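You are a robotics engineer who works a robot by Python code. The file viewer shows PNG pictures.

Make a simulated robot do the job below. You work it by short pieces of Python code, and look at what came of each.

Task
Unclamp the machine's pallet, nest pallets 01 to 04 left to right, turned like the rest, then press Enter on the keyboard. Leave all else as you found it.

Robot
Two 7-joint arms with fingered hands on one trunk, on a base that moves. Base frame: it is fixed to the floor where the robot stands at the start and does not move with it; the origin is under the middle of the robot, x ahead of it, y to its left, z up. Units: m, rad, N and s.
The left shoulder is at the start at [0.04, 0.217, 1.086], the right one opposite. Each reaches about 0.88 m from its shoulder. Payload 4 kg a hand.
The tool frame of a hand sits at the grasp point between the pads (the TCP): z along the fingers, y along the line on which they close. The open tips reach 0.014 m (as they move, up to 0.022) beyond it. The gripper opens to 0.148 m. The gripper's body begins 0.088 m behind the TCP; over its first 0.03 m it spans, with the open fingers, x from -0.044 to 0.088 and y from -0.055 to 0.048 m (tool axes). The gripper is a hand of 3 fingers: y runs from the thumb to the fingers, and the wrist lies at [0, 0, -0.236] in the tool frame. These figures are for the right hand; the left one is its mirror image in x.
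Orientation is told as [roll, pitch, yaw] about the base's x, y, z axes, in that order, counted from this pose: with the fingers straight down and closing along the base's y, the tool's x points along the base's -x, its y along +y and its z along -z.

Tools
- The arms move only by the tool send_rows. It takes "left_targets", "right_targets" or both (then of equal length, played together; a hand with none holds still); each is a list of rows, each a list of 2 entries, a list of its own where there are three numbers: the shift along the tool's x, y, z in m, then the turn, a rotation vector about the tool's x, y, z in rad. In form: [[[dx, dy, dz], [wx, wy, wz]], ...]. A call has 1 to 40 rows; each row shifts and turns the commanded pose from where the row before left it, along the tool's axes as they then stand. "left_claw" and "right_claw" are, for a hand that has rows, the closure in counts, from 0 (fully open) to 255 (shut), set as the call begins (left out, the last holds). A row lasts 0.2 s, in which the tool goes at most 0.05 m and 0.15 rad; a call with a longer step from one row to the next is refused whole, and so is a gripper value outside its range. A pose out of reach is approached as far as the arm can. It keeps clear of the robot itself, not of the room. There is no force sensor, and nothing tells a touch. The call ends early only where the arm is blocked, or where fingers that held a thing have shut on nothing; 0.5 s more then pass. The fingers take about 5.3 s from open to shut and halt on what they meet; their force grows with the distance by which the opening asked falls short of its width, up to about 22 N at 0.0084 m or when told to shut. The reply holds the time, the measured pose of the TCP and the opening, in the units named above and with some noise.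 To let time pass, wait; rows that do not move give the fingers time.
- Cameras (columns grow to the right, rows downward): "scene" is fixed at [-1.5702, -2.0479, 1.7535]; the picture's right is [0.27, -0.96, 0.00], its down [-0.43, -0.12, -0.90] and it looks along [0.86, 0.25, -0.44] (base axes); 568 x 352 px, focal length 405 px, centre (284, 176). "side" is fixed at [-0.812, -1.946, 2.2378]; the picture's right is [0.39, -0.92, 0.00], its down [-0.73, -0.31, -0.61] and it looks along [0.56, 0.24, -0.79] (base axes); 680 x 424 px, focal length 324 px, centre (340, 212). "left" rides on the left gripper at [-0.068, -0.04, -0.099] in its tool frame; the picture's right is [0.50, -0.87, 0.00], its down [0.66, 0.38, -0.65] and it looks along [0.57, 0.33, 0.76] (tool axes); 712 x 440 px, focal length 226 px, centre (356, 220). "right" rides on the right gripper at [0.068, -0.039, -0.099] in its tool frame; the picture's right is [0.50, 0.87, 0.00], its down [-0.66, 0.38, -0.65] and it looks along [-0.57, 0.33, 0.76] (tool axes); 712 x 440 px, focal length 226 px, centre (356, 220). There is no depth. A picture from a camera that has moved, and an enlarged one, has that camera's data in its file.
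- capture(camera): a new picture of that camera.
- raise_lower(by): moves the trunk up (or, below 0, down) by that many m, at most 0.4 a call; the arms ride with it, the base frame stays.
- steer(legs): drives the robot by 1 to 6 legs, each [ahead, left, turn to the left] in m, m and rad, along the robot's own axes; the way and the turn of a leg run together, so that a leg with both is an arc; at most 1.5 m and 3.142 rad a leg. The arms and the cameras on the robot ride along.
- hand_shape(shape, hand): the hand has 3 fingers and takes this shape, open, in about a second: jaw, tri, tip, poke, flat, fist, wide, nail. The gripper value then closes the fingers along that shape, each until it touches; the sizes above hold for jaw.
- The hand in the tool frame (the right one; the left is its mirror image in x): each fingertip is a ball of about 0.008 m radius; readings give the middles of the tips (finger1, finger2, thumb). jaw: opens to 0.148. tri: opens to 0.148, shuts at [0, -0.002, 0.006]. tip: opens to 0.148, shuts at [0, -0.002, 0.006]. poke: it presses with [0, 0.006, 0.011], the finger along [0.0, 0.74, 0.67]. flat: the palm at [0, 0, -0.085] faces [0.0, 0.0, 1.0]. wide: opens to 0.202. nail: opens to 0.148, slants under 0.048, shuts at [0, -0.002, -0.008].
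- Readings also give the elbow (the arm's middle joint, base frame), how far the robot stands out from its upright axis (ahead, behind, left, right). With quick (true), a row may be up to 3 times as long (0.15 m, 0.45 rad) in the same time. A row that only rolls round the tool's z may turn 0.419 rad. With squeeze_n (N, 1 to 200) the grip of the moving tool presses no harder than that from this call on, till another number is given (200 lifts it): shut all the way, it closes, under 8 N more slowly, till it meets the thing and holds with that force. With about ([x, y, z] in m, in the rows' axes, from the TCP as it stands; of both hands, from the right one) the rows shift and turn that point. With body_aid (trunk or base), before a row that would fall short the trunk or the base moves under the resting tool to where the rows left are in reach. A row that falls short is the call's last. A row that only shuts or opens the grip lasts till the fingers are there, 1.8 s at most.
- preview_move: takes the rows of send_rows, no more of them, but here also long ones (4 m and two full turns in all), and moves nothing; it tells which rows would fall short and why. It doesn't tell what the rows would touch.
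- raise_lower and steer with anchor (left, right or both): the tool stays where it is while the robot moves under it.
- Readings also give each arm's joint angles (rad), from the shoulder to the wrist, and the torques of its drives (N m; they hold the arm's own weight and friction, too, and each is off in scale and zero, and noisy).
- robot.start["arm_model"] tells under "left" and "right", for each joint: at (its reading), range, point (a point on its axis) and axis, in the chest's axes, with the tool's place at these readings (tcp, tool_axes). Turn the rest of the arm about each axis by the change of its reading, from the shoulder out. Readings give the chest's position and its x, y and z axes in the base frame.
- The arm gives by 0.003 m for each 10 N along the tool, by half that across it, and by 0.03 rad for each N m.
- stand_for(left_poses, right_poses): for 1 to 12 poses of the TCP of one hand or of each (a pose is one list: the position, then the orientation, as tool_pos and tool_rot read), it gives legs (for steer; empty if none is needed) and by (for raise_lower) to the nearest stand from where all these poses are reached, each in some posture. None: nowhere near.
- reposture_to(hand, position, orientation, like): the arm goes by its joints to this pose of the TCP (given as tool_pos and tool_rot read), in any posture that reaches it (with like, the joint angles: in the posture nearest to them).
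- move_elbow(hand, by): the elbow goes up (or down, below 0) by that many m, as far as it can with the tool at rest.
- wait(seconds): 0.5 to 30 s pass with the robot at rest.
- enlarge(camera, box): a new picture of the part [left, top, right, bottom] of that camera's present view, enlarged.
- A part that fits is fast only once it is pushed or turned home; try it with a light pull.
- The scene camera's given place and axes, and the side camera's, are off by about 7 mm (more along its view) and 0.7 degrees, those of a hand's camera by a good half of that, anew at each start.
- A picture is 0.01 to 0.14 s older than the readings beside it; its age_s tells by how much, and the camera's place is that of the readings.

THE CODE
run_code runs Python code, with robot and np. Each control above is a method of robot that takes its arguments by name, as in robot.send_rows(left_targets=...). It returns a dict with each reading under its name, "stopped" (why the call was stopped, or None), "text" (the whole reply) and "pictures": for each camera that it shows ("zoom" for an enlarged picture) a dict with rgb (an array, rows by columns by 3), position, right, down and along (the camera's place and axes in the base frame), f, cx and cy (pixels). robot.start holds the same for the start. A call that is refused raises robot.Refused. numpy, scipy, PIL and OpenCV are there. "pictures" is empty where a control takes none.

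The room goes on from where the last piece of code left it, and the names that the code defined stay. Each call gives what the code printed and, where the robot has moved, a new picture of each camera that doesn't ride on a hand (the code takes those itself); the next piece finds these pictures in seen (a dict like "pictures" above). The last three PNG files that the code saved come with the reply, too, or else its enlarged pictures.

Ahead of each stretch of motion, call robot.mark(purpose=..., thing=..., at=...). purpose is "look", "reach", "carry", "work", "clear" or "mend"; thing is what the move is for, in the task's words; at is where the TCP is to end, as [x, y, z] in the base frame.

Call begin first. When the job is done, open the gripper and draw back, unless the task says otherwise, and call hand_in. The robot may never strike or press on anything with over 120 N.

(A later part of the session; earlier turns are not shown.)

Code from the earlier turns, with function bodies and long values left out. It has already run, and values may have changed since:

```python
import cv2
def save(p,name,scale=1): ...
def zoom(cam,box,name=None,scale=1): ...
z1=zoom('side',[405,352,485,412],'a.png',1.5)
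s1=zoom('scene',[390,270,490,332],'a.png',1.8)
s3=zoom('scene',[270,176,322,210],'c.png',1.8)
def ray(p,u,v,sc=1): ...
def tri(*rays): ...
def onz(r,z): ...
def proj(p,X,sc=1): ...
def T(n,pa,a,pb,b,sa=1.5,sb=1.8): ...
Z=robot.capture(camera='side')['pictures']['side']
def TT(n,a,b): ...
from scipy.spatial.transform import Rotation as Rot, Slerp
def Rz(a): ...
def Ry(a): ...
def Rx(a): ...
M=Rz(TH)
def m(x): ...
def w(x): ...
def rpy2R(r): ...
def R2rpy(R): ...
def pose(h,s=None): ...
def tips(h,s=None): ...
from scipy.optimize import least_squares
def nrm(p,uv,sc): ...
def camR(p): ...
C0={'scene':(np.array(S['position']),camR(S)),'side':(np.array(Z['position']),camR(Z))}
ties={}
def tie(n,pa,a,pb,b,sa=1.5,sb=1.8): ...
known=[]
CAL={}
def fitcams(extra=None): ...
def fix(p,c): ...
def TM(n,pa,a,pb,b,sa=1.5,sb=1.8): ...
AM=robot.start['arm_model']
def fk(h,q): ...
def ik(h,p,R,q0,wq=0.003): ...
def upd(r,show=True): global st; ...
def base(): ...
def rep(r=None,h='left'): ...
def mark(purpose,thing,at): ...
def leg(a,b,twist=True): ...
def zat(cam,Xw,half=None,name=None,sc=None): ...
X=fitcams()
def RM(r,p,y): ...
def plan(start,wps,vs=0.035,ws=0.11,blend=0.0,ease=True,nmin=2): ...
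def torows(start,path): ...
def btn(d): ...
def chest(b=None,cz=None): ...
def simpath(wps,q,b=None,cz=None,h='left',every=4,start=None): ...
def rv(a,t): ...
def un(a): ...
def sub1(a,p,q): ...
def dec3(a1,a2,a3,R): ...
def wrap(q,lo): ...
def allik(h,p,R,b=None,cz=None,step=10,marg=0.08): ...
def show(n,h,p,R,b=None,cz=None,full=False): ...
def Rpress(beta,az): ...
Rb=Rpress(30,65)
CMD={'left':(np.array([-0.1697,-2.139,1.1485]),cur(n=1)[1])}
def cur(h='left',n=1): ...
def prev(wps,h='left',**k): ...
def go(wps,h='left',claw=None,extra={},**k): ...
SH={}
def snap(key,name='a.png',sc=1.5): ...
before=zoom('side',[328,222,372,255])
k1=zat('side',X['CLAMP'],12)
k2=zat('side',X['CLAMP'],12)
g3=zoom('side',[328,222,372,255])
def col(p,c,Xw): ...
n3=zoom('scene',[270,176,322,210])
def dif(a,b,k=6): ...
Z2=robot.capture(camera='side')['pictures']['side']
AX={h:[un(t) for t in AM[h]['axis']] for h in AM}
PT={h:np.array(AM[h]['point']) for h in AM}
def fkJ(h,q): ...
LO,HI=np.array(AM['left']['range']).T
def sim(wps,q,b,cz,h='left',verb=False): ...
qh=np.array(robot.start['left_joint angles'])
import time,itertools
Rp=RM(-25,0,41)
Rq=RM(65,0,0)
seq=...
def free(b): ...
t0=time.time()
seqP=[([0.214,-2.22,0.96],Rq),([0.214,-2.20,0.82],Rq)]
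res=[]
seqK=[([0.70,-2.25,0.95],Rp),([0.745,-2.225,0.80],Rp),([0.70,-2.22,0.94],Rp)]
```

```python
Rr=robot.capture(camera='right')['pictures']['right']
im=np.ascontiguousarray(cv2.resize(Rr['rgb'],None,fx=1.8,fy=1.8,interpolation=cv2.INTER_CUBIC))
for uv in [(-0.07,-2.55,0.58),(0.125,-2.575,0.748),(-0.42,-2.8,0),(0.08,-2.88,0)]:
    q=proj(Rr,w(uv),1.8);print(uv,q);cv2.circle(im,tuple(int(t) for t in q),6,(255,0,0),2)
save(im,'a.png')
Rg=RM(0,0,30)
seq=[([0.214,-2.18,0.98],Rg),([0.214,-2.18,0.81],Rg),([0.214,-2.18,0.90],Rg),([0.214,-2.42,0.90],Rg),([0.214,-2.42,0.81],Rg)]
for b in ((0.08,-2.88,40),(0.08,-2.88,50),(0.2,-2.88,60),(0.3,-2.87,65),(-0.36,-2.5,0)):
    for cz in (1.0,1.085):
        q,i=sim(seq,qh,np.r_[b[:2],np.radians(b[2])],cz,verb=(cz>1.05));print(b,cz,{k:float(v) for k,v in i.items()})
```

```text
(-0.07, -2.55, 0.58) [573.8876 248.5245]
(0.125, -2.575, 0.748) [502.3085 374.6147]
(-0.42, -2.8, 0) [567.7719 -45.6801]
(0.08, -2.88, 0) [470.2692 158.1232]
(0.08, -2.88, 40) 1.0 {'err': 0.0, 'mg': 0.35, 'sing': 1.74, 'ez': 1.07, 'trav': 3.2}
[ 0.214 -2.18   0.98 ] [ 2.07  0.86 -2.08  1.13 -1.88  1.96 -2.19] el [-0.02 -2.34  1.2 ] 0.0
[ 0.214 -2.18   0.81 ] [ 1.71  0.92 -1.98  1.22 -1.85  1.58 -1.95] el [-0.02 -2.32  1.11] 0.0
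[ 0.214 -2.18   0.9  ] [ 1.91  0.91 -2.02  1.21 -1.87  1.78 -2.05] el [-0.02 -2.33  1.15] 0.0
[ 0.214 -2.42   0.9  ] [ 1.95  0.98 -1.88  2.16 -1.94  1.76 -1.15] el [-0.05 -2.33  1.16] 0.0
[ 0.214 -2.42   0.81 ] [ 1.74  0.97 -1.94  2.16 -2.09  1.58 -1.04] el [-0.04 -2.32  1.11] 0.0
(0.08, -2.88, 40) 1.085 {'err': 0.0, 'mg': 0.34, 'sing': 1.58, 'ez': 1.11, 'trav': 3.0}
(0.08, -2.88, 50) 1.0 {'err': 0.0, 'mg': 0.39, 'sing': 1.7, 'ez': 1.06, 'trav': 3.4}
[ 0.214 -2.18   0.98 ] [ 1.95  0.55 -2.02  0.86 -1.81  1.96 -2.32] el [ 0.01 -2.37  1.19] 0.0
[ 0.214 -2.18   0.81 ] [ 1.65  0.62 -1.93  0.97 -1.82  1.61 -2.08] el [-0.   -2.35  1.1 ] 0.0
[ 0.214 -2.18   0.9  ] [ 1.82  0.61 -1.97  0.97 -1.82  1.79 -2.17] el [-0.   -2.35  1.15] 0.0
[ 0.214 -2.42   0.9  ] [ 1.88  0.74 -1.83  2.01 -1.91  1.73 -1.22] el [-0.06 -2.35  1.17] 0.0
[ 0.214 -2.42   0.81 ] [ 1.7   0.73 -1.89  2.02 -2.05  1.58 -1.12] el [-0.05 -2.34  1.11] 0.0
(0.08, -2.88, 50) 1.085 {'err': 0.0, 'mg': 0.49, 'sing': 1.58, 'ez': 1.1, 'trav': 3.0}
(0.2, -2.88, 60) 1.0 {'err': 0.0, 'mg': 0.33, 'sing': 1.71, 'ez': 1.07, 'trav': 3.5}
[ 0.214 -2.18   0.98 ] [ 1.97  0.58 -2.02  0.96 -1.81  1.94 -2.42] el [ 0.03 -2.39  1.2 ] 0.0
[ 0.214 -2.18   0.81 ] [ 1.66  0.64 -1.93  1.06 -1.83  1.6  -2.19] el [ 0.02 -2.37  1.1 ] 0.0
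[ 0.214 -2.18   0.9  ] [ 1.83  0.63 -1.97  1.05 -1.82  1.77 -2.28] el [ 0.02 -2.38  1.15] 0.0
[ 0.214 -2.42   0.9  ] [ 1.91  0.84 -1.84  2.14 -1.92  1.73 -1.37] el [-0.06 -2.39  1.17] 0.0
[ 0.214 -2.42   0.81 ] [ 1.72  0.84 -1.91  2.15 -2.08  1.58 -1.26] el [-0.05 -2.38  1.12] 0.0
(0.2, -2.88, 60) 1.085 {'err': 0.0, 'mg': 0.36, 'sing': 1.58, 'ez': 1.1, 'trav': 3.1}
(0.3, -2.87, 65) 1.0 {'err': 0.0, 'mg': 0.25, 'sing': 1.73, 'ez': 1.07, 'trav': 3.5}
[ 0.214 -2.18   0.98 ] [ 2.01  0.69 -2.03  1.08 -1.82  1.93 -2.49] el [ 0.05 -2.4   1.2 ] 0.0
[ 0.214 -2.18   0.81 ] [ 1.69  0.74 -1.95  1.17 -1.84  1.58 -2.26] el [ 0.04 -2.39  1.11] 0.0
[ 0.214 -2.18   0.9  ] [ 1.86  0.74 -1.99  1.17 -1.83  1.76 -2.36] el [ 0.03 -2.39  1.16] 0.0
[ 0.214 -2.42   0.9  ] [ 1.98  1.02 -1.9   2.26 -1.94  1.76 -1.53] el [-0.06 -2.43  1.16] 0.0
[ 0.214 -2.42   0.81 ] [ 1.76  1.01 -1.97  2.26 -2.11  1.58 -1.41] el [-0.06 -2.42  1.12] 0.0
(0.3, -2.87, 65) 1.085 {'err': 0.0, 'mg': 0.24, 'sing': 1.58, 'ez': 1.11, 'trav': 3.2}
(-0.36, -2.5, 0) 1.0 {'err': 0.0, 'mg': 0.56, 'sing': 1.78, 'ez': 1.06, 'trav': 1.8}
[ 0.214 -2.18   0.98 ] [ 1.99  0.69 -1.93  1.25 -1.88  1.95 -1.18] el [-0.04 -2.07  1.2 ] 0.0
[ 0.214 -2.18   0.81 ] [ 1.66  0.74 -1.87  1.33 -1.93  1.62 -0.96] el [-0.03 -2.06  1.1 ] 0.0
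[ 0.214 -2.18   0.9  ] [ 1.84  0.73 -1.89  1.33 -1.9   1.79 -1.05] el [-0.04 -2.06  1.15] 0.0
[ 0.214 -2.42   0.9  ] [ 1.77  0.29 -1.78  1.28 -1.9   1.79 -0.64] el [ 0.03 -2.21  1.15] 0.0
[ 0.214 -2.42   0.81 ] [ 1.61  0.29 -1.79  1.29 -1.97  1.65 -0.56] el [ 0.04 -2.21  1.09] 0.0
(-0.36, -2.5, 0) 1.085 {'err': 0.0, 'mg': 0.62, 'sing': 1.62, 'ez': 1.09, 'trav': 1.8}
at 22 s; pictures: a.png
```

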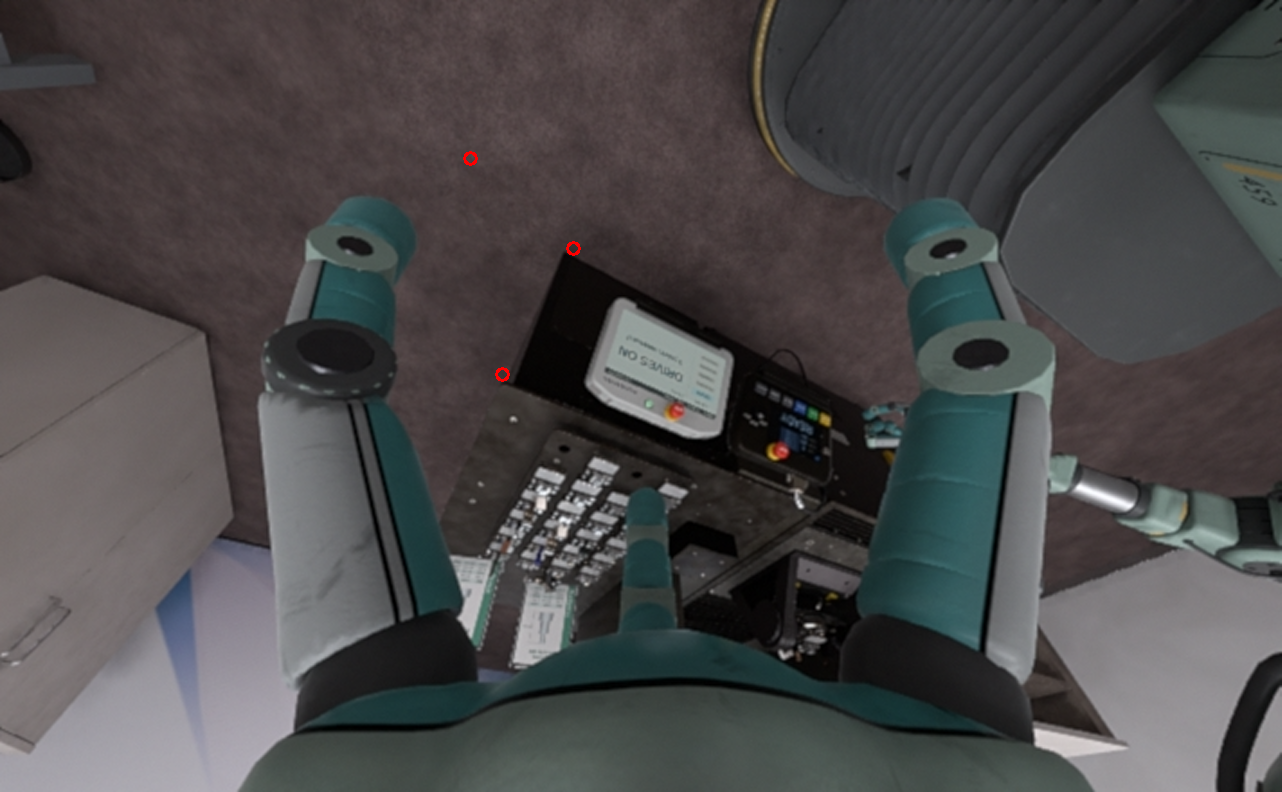

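```python
for n,px,z in [('cab corner floor',(233,517),0),('cab front floor',(204,333),0),('cab floor2',(46,277),0),('wheel',(20,178),0),('cart',(93,72),0.15),('cart',(93,72),0.5),('mach floor',(566,250),0.0),('tab corner',(507,386),0.748),('pend2 corner',(617,299),0.62),('pend2 top',(586,385),0.75),('pend2 l',(730,350),0.62)]: print(n,m(onz(ray(Rr,*px,1.8),z)))
a=zoom('right',[310,155,470,275],'a.png',1.6)
save(a['rgb'][::-1,::-1],'a.png',1.6)
a=zoom('right',[0,0,200,124],'b.png',1.2)
```

```text
cab corner floor [ 2.5526 -3.568   0.    ]
cab front floor [ 1.1552 -3.5871  0.    ]
cab floor2 [ 1.1562 -4.027   0.    ]
wheel [ 0.7877 -3.9954  0.    ]
cart [ 0.2826 -3.617   0.15  ]
cart [ 0.0855 -3.3046  0.5   ]
mach floor [ 0.1857 -2.5427  0.    ]
tab corner [ 0.1456 -2.5599  0.748 ]
pend2 corner [-0.0404 -2.4447  0.62  ]
pend2 top [ 0.0715 -2.4404  0.75  ]
pend2 l [-0.0557 -2.1936  0.62  ]
at 22 s; pictures: a.png, b.png
```

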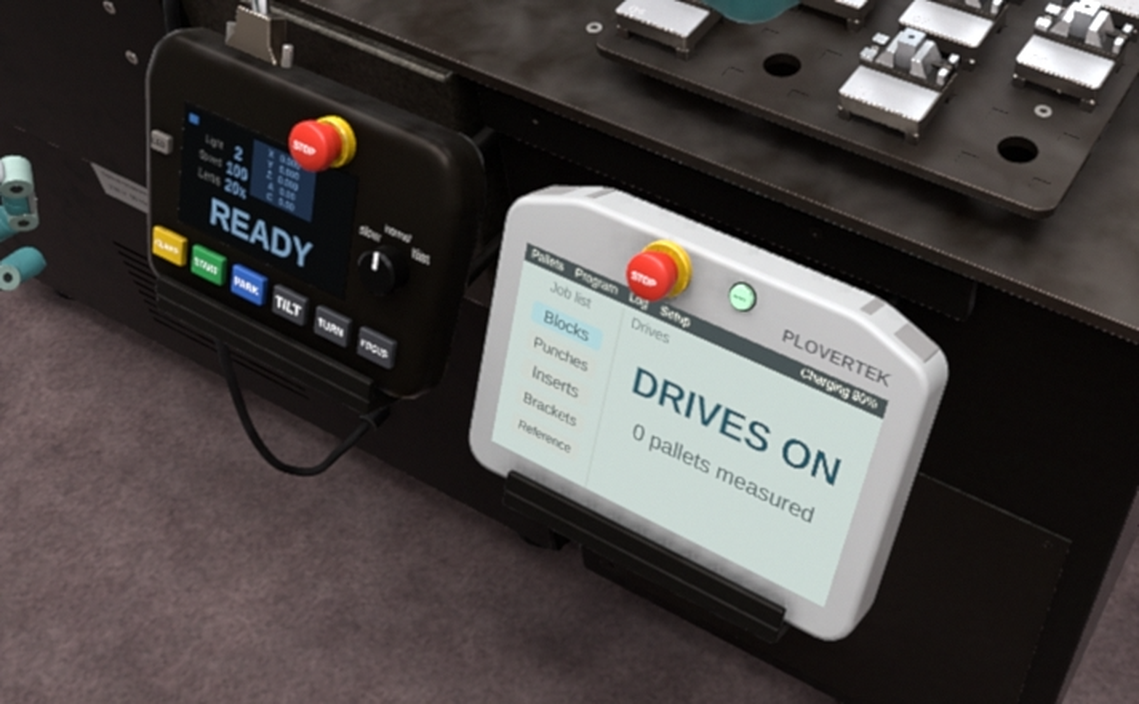

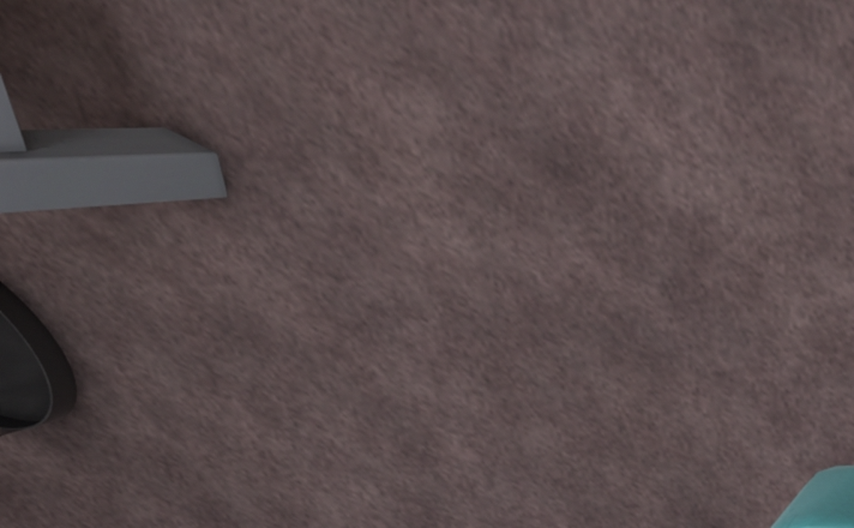

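```python
def rel(p,R,bfrom,bto):
    Q=Rz(bto[2]-bfrom[2]);return np.r_[bto[:2],0]+Q@(np.array(p)-np.r_[bfrom[:2],0]),Q@R
def drive(pts):
    b0=base();a=b0;legs=[]
    for p in pts:
        p=np.r_[p[:2],np.radians(p[2])];legs.append(leg(a,p));a=p
    r=upd(robot.steer(legs=legs));CMD['left']=cur();return r
bS=np.r_[0.08,-2.88,np.radians(45)]
hp,hR=rel([0.214,-2.20,0.97],Rg,bS,base());print(hp)
mid=Slerp([0,1],Rot.from_matrix([Rb,hR]))(0.6).as_matrix()
wp=[([-0.11,-1.82,0.86],mid),(hp,hR)]
r=prev(wp,blend=2)
if 'every row' in r['text']:
    mark('reach','pallet 04',[0.214,-2.18,0.81])
    go(wp,blend=2)
    upd(robot.hand_shape(shape='jaw',hand='left'))
    drive([(-0.44,-2.74,20),(0.08,-2.88,45)])
    L=snap('h04')
    g1=zat('scene',w([0.214,-2.26,0.87]),80,'b.png');g2=zat('side',w([0.214,-2.26,0.87]),70,'c.png')
```

```text
[-0.0493 -1.7483  0.97  ]
13 every row is in reach
left fingertips at the last pose, as now bent (base frame): [[-0.521, -1.665, 1.004], [-0.549, -1.646, 1.004], [-0.539, -1.663, 0.966]]
t 25.0 stopped None | base [-0.6223 -2.1381] 0.37 chest z 1.085
  tcp [-0.0521 -1.7483  0.9723] rpy(m) [  0.11  -0.17 -14.64] gap 0.0 elbow [-0.3272 -1.681   1.2013]
  q [2.037, 0.771, -2.039, 1.197, -1.836, 1.909, -2.096] tips [[-0.0171, 0.0086, -0.0319], [0.0167, 0.0099, -0.0326], [0.0004, 0.0008, 0.0061]]
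  meas-cmd mm [-2.9  0.   2.3] deg [ 0.07 -0.2  -0.01] tau [19.48, -4.0, 5.36, -1.74, -0.02, 0.13, -0.08]
t 25.9 stopped None | base [-0.6223 -2.1381] 0.37 chest z 1.085
  tcp [-0.0517 -1.7481  0.9719] rpy(m) [  0.    -0.17 -14.53] gap 0.1425 elbow [-0.3272 -1.681   1.2013]
  q [2.035, 0.771, -2.037, 1.194, -1.834, 1.909, -2.096] tips [[-0.0678, 0.0382, 0.0065], [0.0669, 0.0394, 0.0069], [0.0001, -0.0805, 0.007]]
t 32.6 stopped None | base [ 0.0864 -2.8712] 45.12 chest z 1.0849
  tcp [ 0.2153 -2.1956  0.9717] rpy(m) [-0.17  0.06 30.51] gap 0.1471 elbow [-0.0282 -2.3466  1.1988]
  q [2.035, 0.771, -2.037, 1.196, -1.834, 1.909, -2.094] tips [[-0.0711, 0.0414, 0.0062], [0.0715, 0.0416, 0.006], [0.0, -0.082, 0.0065]]
at 33 s; pictures: scene, side, a.png, b.png, c.png
```

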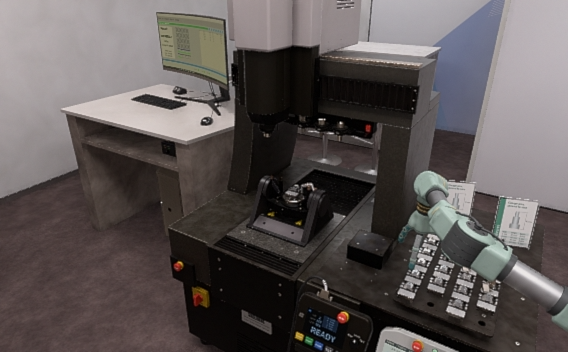

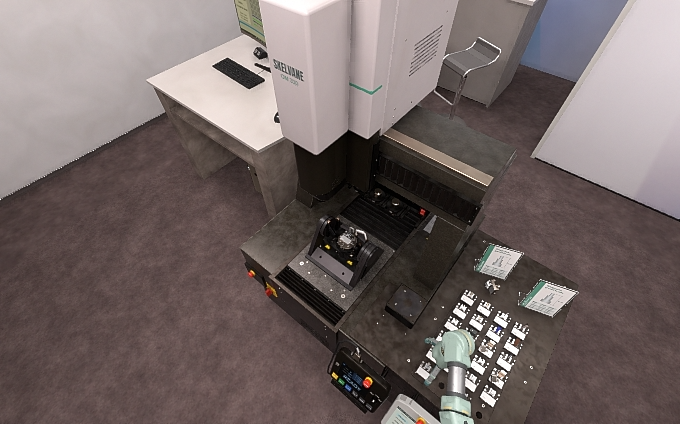

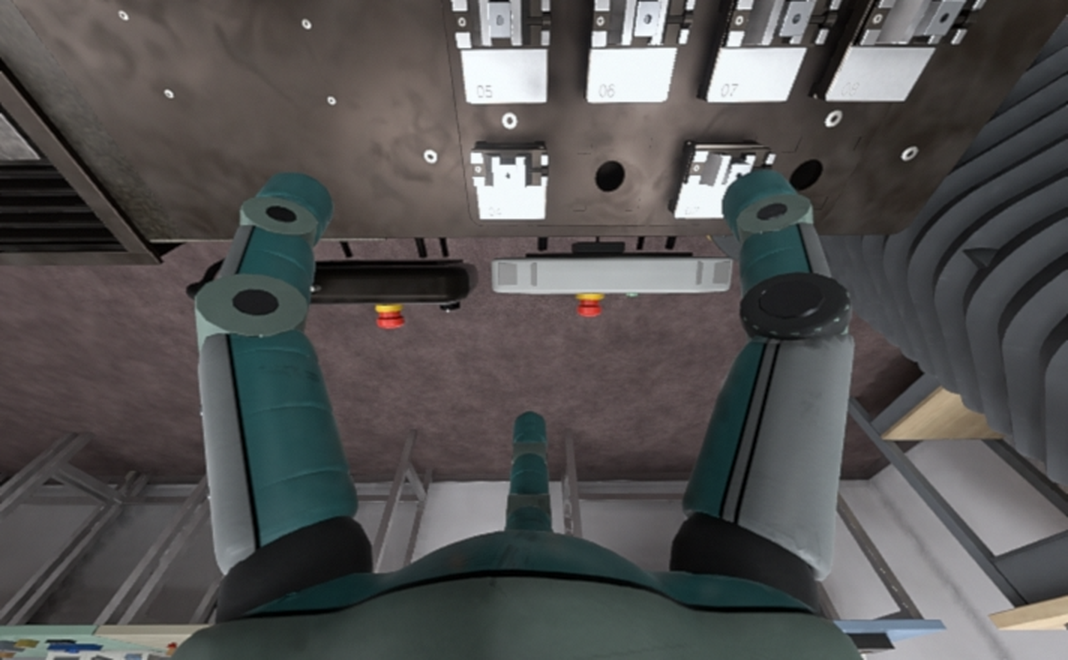

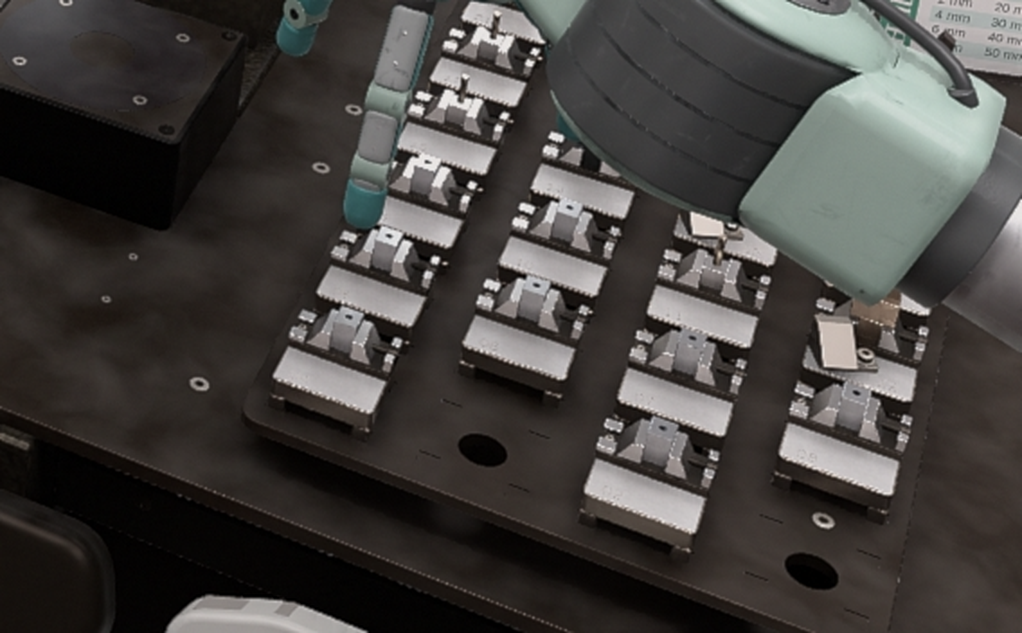

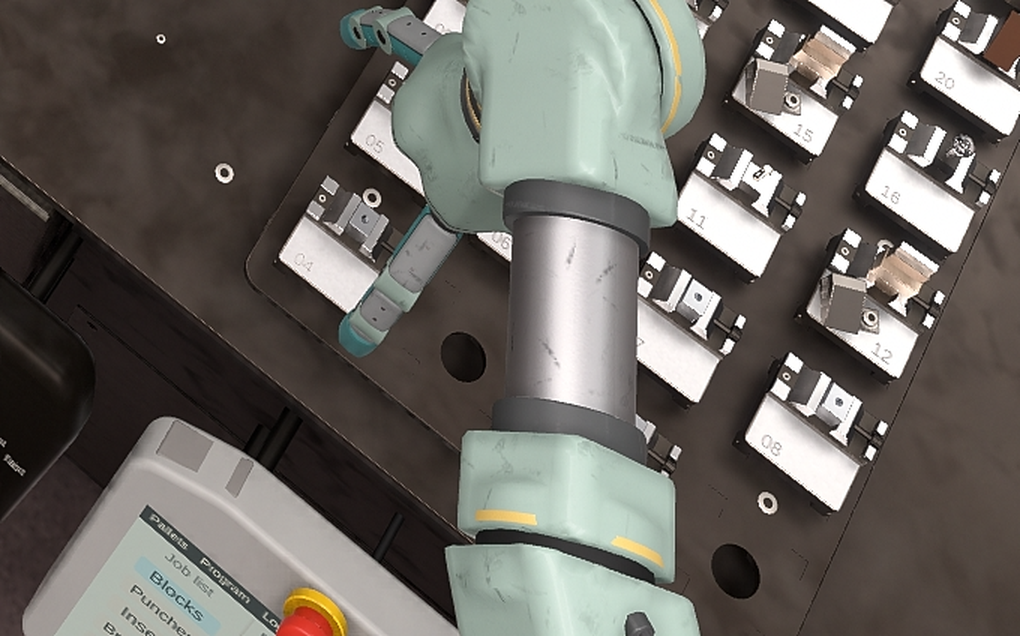

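```python
def hz(key,box,name=None,sc=1.5):
    p=zoom('left',box,name,sc);p['tool']=cur();p['key']=key;return p
ha=hz('h04',[275,0,455,150],'a.png',2)
hb=hz('h04',[440,0,660,140],'b.png',2)
hc=hz('h04',[300,85,440,160],'c.png',2)
tl=tips('left');print(proj(fix(g1,'scene'),tl,1.8),proj(fix(g2,'side'),tl,1.5))
for n in ('hole2','04top','06top','washer'): print(n,proj(ha,X[n],2))
for n in ('07top','washer2'): print(n,proj(hb,X[n],2))
G04=(g1,g2,tl)
```

```text
[[296.811   39.8358]
 [364.2653 208.7728]
 [575.5205 125.4663]] [[359.2123  34.9138]
 [359.1624 336.8116]
 [611.3207 223.4064]]
hole2 [972.7435 677.9372]
04top [571.8173 674.5389]
06top [1132.5743   40.4229]
washer [261.6489 598.3274]
07top [635.9372  43.9003]
washer2 [783.2476 476.177 ]
at 33 s; pictures: a.png, b.png, c.png
```

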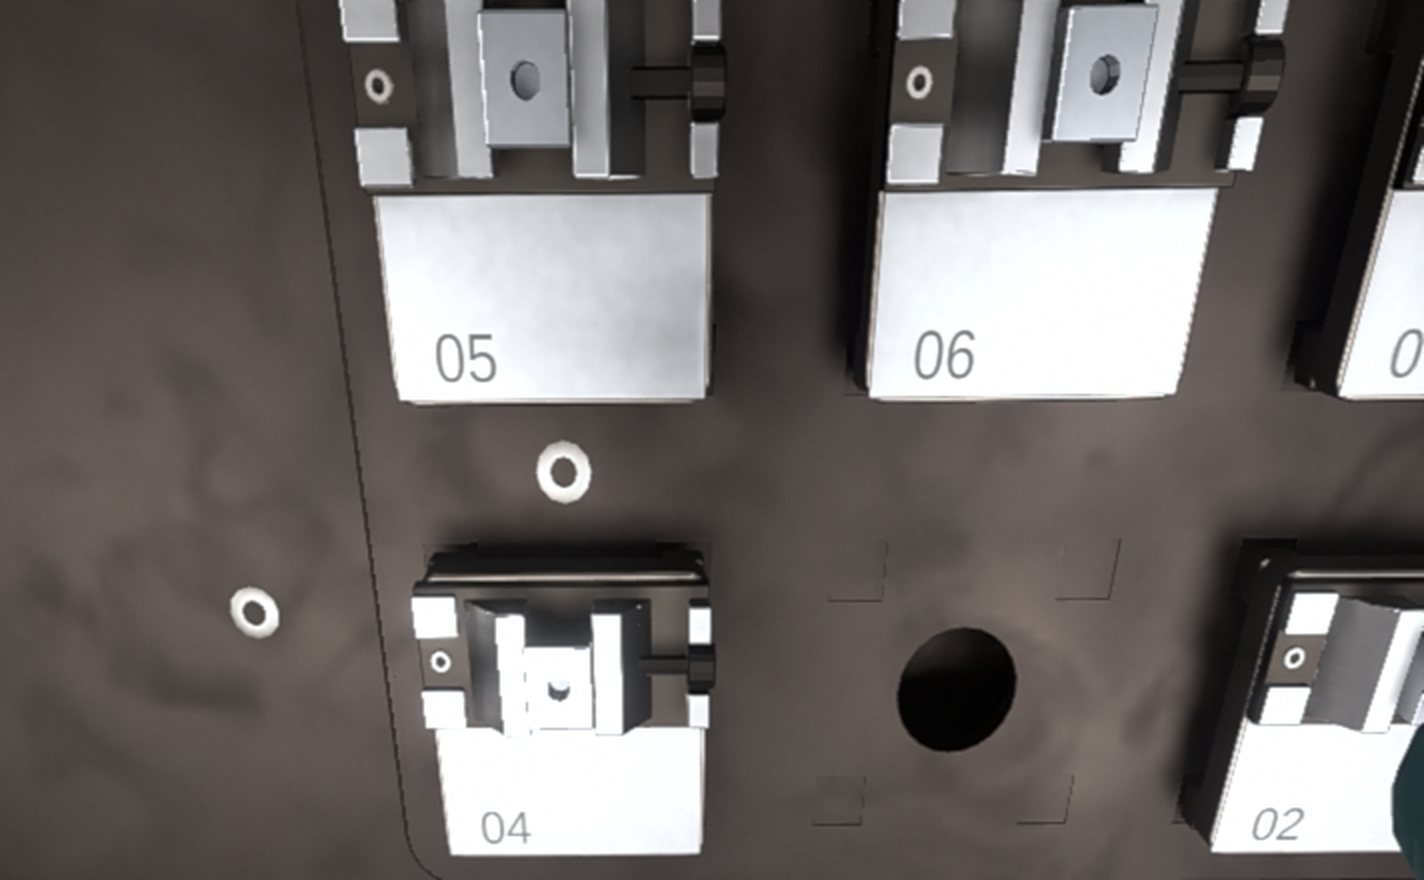

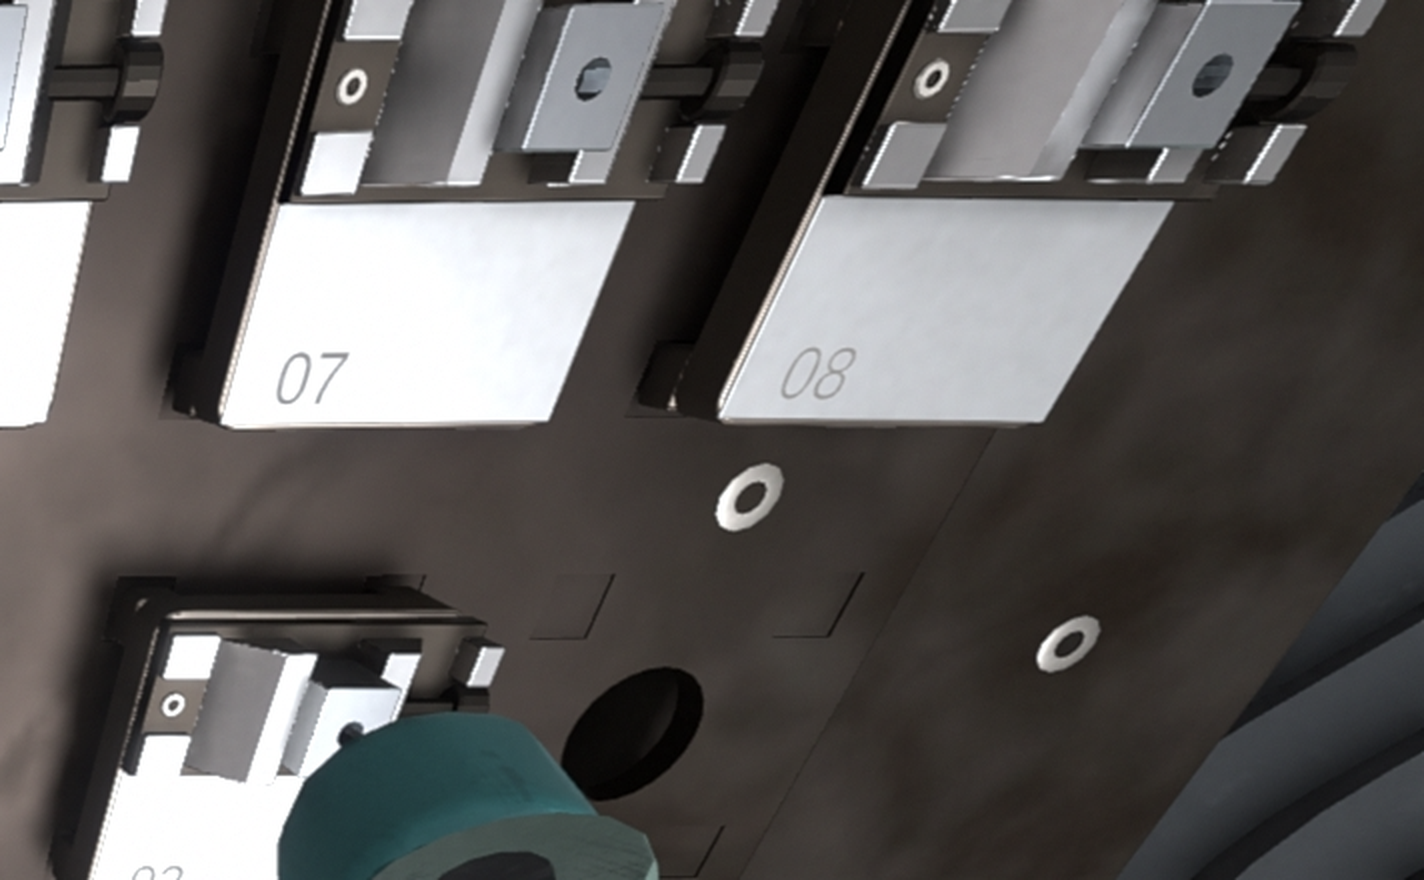

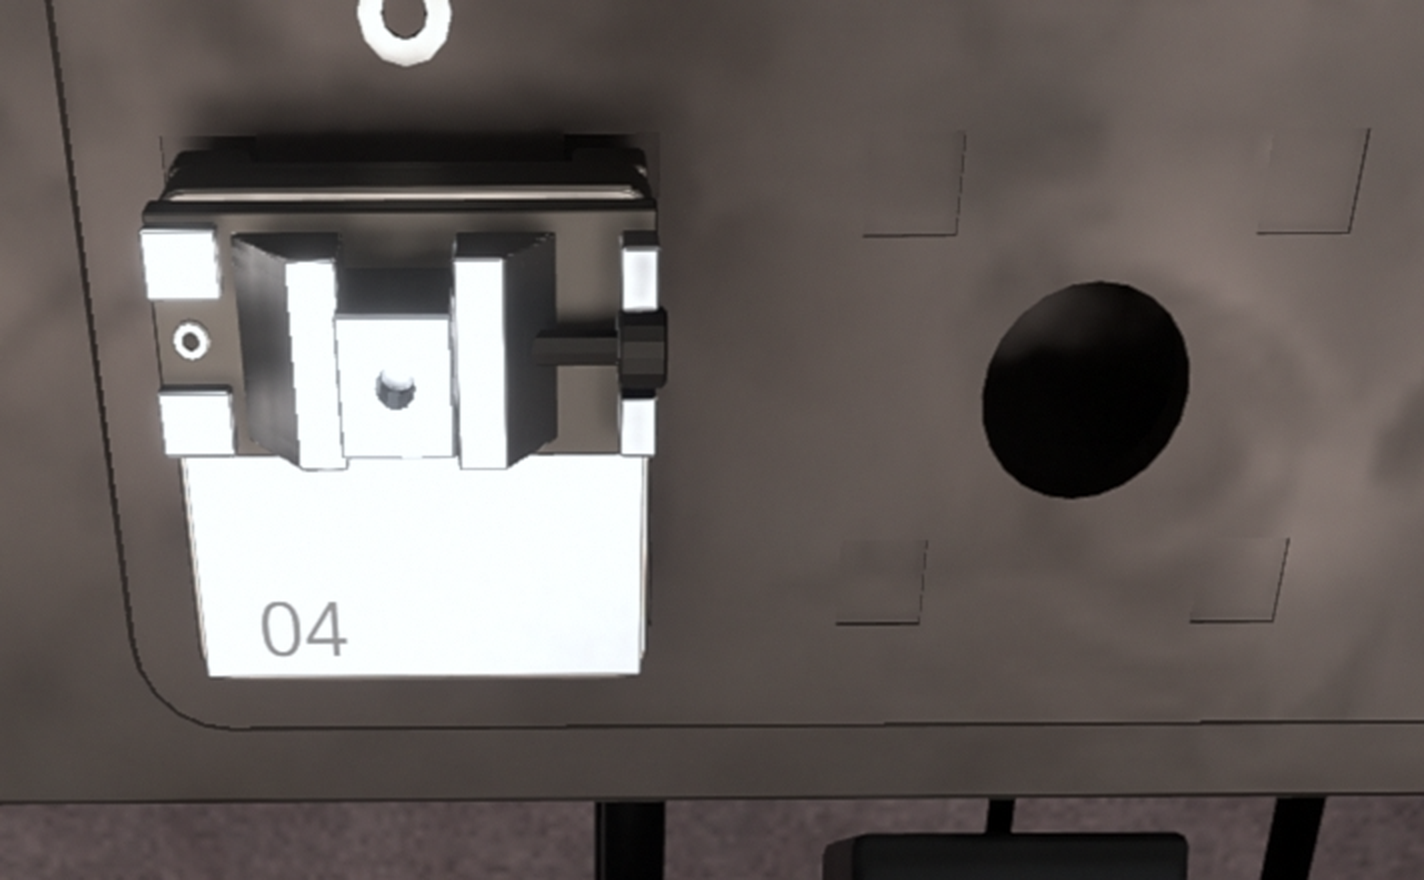

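```python
Rg=RM(0,0,30.3)
r=go([([0.214,-2.180,0.862],Rg)],claw=120,vs=0.012)
L=snap('p04',None)
hd=hz('p04',[170,0,550,290],'a.png',2)
he=hz('p04',[420,0,712,240],'b.png',2)
g1=zat('scene',w([0.214,-2.19,0.84]),45);g2=zat('side',w([0.214,-2.19,0.84]),45)
save(np.hstack([cv2.resize(g1['rgb'],(680,424)),g2['rgb']]),'c.png')
```

```text
t 35.7 stopped None | base [ 0.0864 -2.8712] 45.12 chest z 1.0856
  tcp [ 0.2141 -2.1796  0.8616] rpy(m) [-0.17 -0.06 30.51] gap 0.0778 elbow [-0.0269 -2.33    1.141 ]
  q [1.808, 0.799, -1.988, 1.19, -1.834, 1.682, -1.998] tips [[-0.0398, 0.0232, 0.0067], [0.0411, 0.0227, 0.0062], [-0.0001, -0.0476, 0.0063]]
  meas-cmd mm [ 0.1  0.4 -0.4] deg [-0.12 -0.14  0.21] tau [20.65, -2.29, 4.3, -0.56, -0.03, 0.06, -0.15]
at 36 s; pictures: scene, side, a.png, b.png, c.png
```

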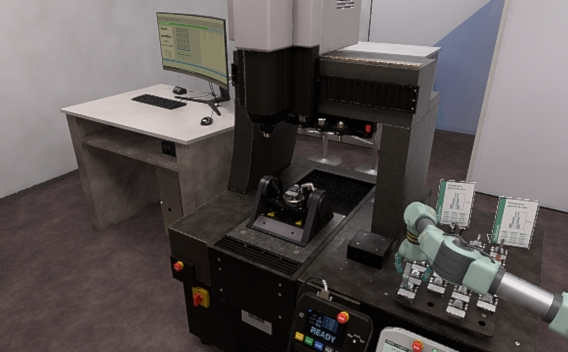

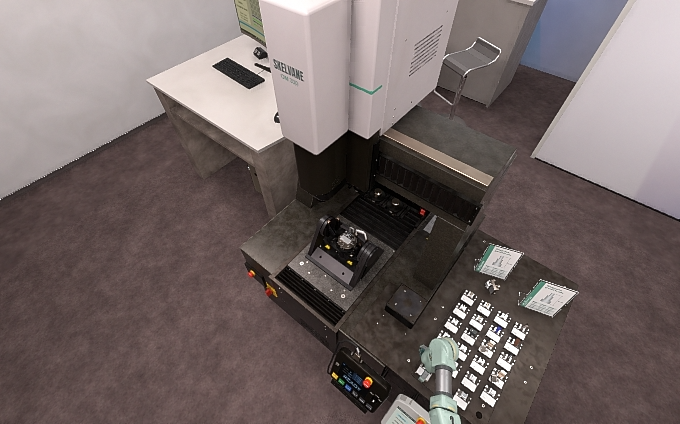

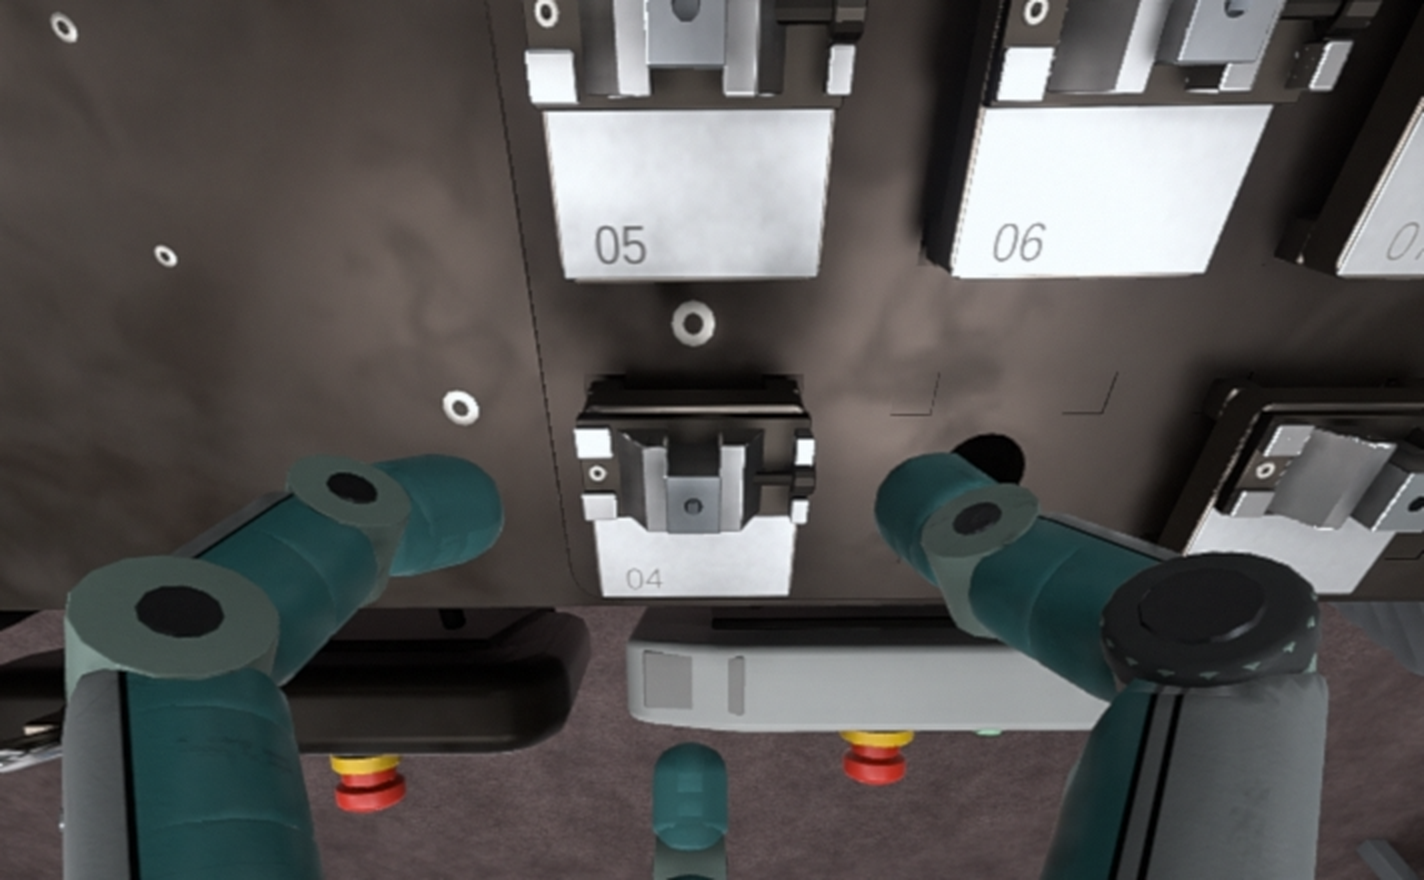

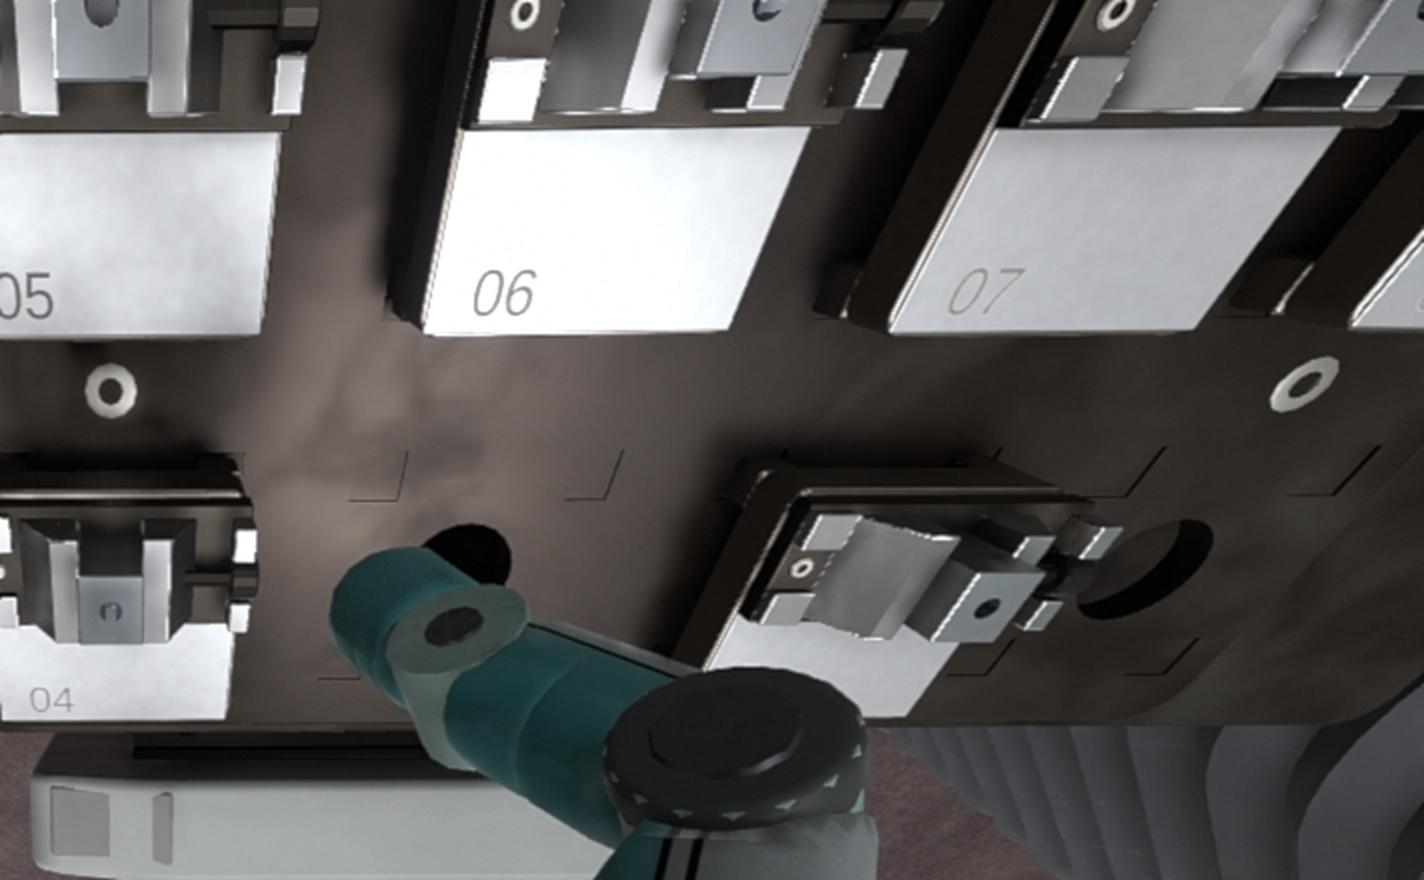

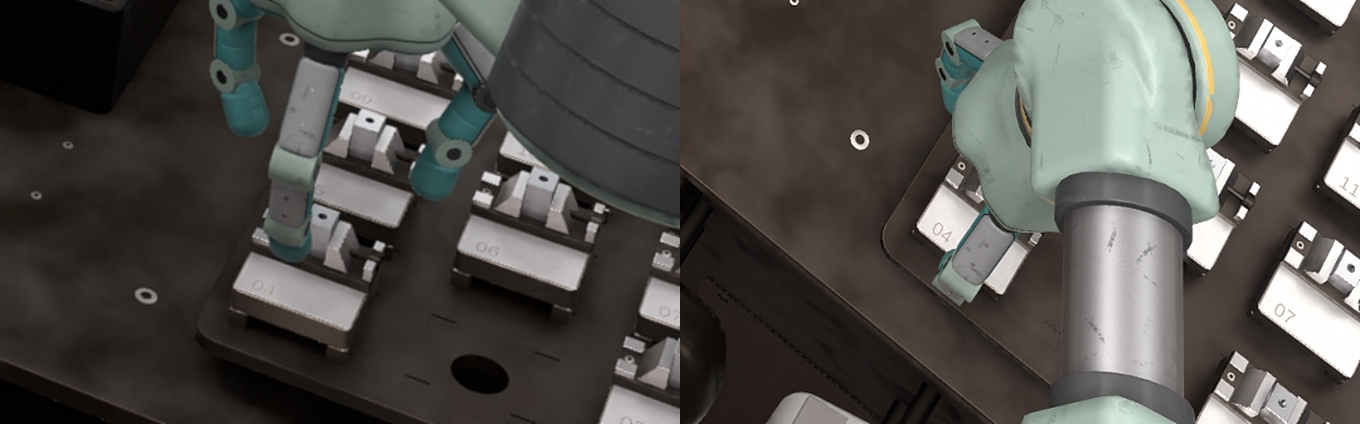

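```python
OBS=[]
for n,(a,b) in ties.items(): OBS+=[(n,'side',a,.0004),(n,'scene',b,.0004)]
def ob(p,sc,d,key=None,sig=0.002):
    for n,uv in d.items(): OBS.append((n,key or p['key'],nrm(p,uv,sc),sig))
ob(ha,2,{'washer':(254,612),'washer1':(563,472),'hole2':(957,689),'04top':(558,687),'05top':(525,80),'06top':(1105,75),'04scr':(440,662),'05scr':(378,85),'06scr':(919,81),'02scr':(1294,657),'04FL':(450,855),'04FR':(701,853),'05FL':(400,402),'05FR':(706,399),'06FL':(871,397),'06FR':(1177,394),'n2BL':(882,600),'n2BR':(1111,598),'n2FL':(860,825),'n2FR':(1065,823)})
ob(hb,2,{'washer2':(749,497),'07top':(594,79),'07scr':(351,86),'07FL':(224,425),'07FR':(550,420),'n4BL':(586,638),'n4BR':(828,636),'n4FR':(693,877),'02top':(351,734)})
ob(hd,2,{'washer':(461,407),'washer1':(693,323),'04top':(693,506),'04scr':(597,473),'05scr':(546,12),'06scr':(1036,10),'02scr':(1265,470),'04FL':(602,596),'04FR':(789,595),'05FL':(566,278),'05FR':(818,276),'06FL':(953,275),'06FR':(1204,273),'n2BL':(931,414),'n2BR':(1102,413)})
ob(he,2,{'washer2':(1304,384),'02top':(987,608),'07scr':(1115,12),'07FL':(892,331),'07FR':(1194,329),'n4BL':(1125,496),'n4BR':(1332,494),'n4FL':(986,675),'n4FR':(1162,674)})
ob(z1,1.5,{'washer1':(341,126),'04scr':(269,127),'06scr':(553,94),'07scr':(745,238),'02scr':(648,422)},'side',.0004)
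ob(s1,1.8,{'04scr':(127,156),'05top':(264,9),'02scr':(618,332),'07scr':(668,189),'hole4':(941,545)},'scene',.0004)
ob(G04[1],1.5,{'hole4':(735,571)},'side',.0004)
ob(SH['btn'],1.5,{'CLAMP':(488,286),'START':(472,203),'PARK':(448,97)},'btn',.004)
KT=[('h04',0,'scene',nrm(G04[0],(296,38),1.8)),('h04',1,'scene',nrm(G04[0],(364,208),1.8)),('h04',0,'side',nrm(G04[1],(358,32),1.5)),('h04',1,'side',nrm(G04[1],(358,337),1.5)),
    ('p04',0,'scene',nrm(g1,(247,116),680/568)),('p04',1,'scene',nrm(g1,(289,242),680/568)),('p04',2,'scene',nrm(g1,(432,181),680/568)),
    ('p04',0,'p04',nrm(hd,(445,510),2)),('p04',1,'p04',nrm(hd,(690,780),2)),('p04',2,'p04',nrm(hd,(934,508),2)),
    ('btn',0,'btn',nrm(SH['btn'],(469,351),1.5)),('btn',1,'btn',nrm(SH['btn'],(526,414),1.5)),('btn',2,'btn',nrm(SH['btn'],(533,305),1.5))]
for k in SH: SH[k].setdefault('key',k)
p_,R_=SH['p04']['tool'];HC0=(R_.T@(m(SH['p04']['position'])-p_),R_.T@M.T@camR(SH['p04']));print(HC0)
def cmp(T,x): return T[0]+T[1]@x[:3],T[1]@Rot.from_rotvec(x[3:]).as_matrix()
def mul(A,B): return A[0]+A[1]@B[0],A[1]@B[1]
def inv(A): return -A[1].T@A[0],A[1].T
def prn(c,Xm):
    d=(np.array(Xm)-c[0])@c[1];return d[...,:2]/d[...,2:]
def BA(extra=None,verb=True):
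    global CAM,HC,TOOL,PTS
    shots=sorted({o[1] for o in OBS}-{'side','scene'})
    names=[n for n in dict.fromkeys(o[0] for o in OBS) if len({o[1] for o in OBS if o[0]==n})>1];ix={n:i for i,n in enumerate(names)}
    nc=18+6*len(shots)
    def cams(x):
        C={c:cmp((m(C0[c][0]),M.T@C0[c][1]),x[6*i:6*i+6]) for i,c in enumerate(('side','scene'))}
        hc=cmp(HC0,x[12:18]);Tl={k:cmp(SH[k]['tool'],x[18+6*i:24+6*i]) for i,k in enumerate(shots)}
        C.update({k:mul(Tl[k],hc) for k in shots});return C,hc,Tl
    C,_,_=cams(np.zeros(nc))
    for c in CAL: C[c]=(m(CAL[c][0]),M.T@CAL[c][1])
    P0=np.array([tri(*[(C[o[1]][0],un(C[o[1]][1]@np.r_[o[2],1])) for o in OBS if o[0]==n])[0] for n in names])
    sg=np.array([.005,.005,.012,.008,.008,.008]*2+[.003,.003,.006,.005,.005,.005]+[.0008,.0008,.0006,.002,.002,.002]*len(shots))
    ob_=[o for o in OBS if o[0] in ix]
    def res(x):
        C,hc,Tl=cams(x);Pp=x[nc:].reshape(-1,3);r=[x[:nc]/sg]
        for n,c,q,s in ob_: r.append((prn(C[c],Pp[ix[n]])-q)/s)
        for c,Xk,q in known: r.append((prn(C[c],m(Xk))-q)/0.001)
        for k,i,c,q in KT: r.append((prn(C[c],Tl[k][0]+Tl[k][1]@SH[k]['tips'][i])-q)/(0.0008 if c in CAL else 0.008))
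        Xn=lambda n:Pp[ix[n]]
        r.append([(Xn(a)[2]-Xn(b)[2])/.0003 for a,b in (('washer1','washer2'),('04scr','02scr'),('04scr','06scr'),('02scr','07scr'),('hole2','hole4'))])
        return np.concatenate(r)
    s=least_squares(res,np.r_[np.zeros(nc),P0.ravel()],x_scale=np.r_[sg,np.full(P0.size,.003)],loss='soft_l1',max_nfev=40)
    CAM,HC,TOOL=cams(s.x);PTS=dict(zip(names,s.x[nc:].reshape(-1,3)))
    for c in ('side','scene'): CAL[c]=(w(CAM[c][0]),M@CAM[c][1])
    r=res(s.x);print(s.x[:nc].reshape(-1,6),shots,'rms',r.std(),'max',np.abs(r).max())
    if verb:
        for n in names: print(n,PTS[n])
BA()
```

```text
(array([-0.0701, -0.0401, -0.0994]), array([[ 0.4988,  0.6553,  0.5673],
       [-0.8667,  0.3757,  0.3282],
       [ 0.002 , -0.6554,  0.7553]]))
[[ 0.0006  0.002   0.0024 -0.0058 -0.0019 -0.0072]
 [-0.0028 -0.0004  0.0069  0.0149 -0.0015 -0.0042]
 [ 0.0028  0.0021 -0.0025  0.0059  0.0013  0.0005]
 [-0.0002 -0.0002  0.0001  0.     -0.0001 -0.0001]
 [-0.0001  0.0002  0.0001 -0.0002 -0.0004  0.0003]
 [-0.0004  0.0001 -0.      0.0004 -0.0001 -0.0001]] ['btn', 'h04', 'p04'] rms 0.4609341168643305 max 2.38982390277679
hole2 [ 0.2122 -2.2601  0.784 ]
04top [ 0.2243 -2.1803  0.8272]
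02top [ 0.2262 -2.3395  0.8268]
06top [ 0.305  -2.2586  0.827 ]
07top [ 0.3059 -2.3387  0.8271]
03top [ 0.4658 -1.5759  0.9302]
03FL [ 0.4253 -1.5508  0.9068]
03FR [ 0.4272 -1.602   0.9053]
03ML [ 0.4522 -1.5514  0.9076]
03MR [ 0.4545 -1.602   0.9066]
postRF [ 0.4386 -1.6632  0.9678]
01hole [ 0.7352 -2.2074  0.7787]
01corner [ 0.7253 -2.2516  0.8029]
01ball [ 0.771  -2.2621  0.7771]
CLAMP [-0.0154 -1.8889  0.6292]
START [-0.0145 -1.9264  0.6282]
PARK [-0.0141 -1.9645  0.6284]
LED [ 0.0192 -1.8752  0.6942]
STOP [ 0.0247 -2.0239  0.7527]
washer [ 0.2178 -2.1081  0.751 ]
washer2 [ 0.2541 -2.4184  0.7841]
enter [ 1.0004 -0.1437  0.9876]
kbFR [ 0.9314 -0.3115  0.9688]
kbFL [0.9537 0.1313 0.9682]
lens [ 0.388  -1.4869  1.1755]
screw [ 0.5325 -1.6375  1.3185]
washer1 [ 0.2505 -2.18    0.7841]
05top [ 0.3036 -2.1788  0.8268]
04scr [ 0.2237 -2.1574  0.8097]
05scr [ 0.3034 -2.1558  0.8094]
06scr [ 0.3045 -2.2358  0.8097]
02scr [ 0.226  -2.3166  0.8097]
04FL [ 0.184  -2.1547  0.8036]
04FR [ 0.1852 -2.2074  0.8041]
05FL [ 0.2631 -2.1531  0.8007]
05FR [ 0.2645 -2.2059  0.8036]
06FL [ 0.265  -2.2339  0.8034]
06FR [ 0.2659 -2.2861  0.803 ]
n2BL [ 0.229  -2.2427  0.7837]
n2BR [ 0.2292 -2.2888  0.782 ]
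07scr [ 0.3054 -2.3158  0.8096]
07FL [ 0.266  -2.3143  0.8034]
07FR [ 0.2669 -2.366   0.8033]
n4BL [ 0.231  -2.4026  0.7823]
n4BR [ 0.2319 -2.4476  0.7824]
n4FR [ 0.1866 -2.4475  0.7828]
hole4 [ 0.2142 -2.4189  0.784 ]
at 36 s; pictures: none, as the robot has not moved
```

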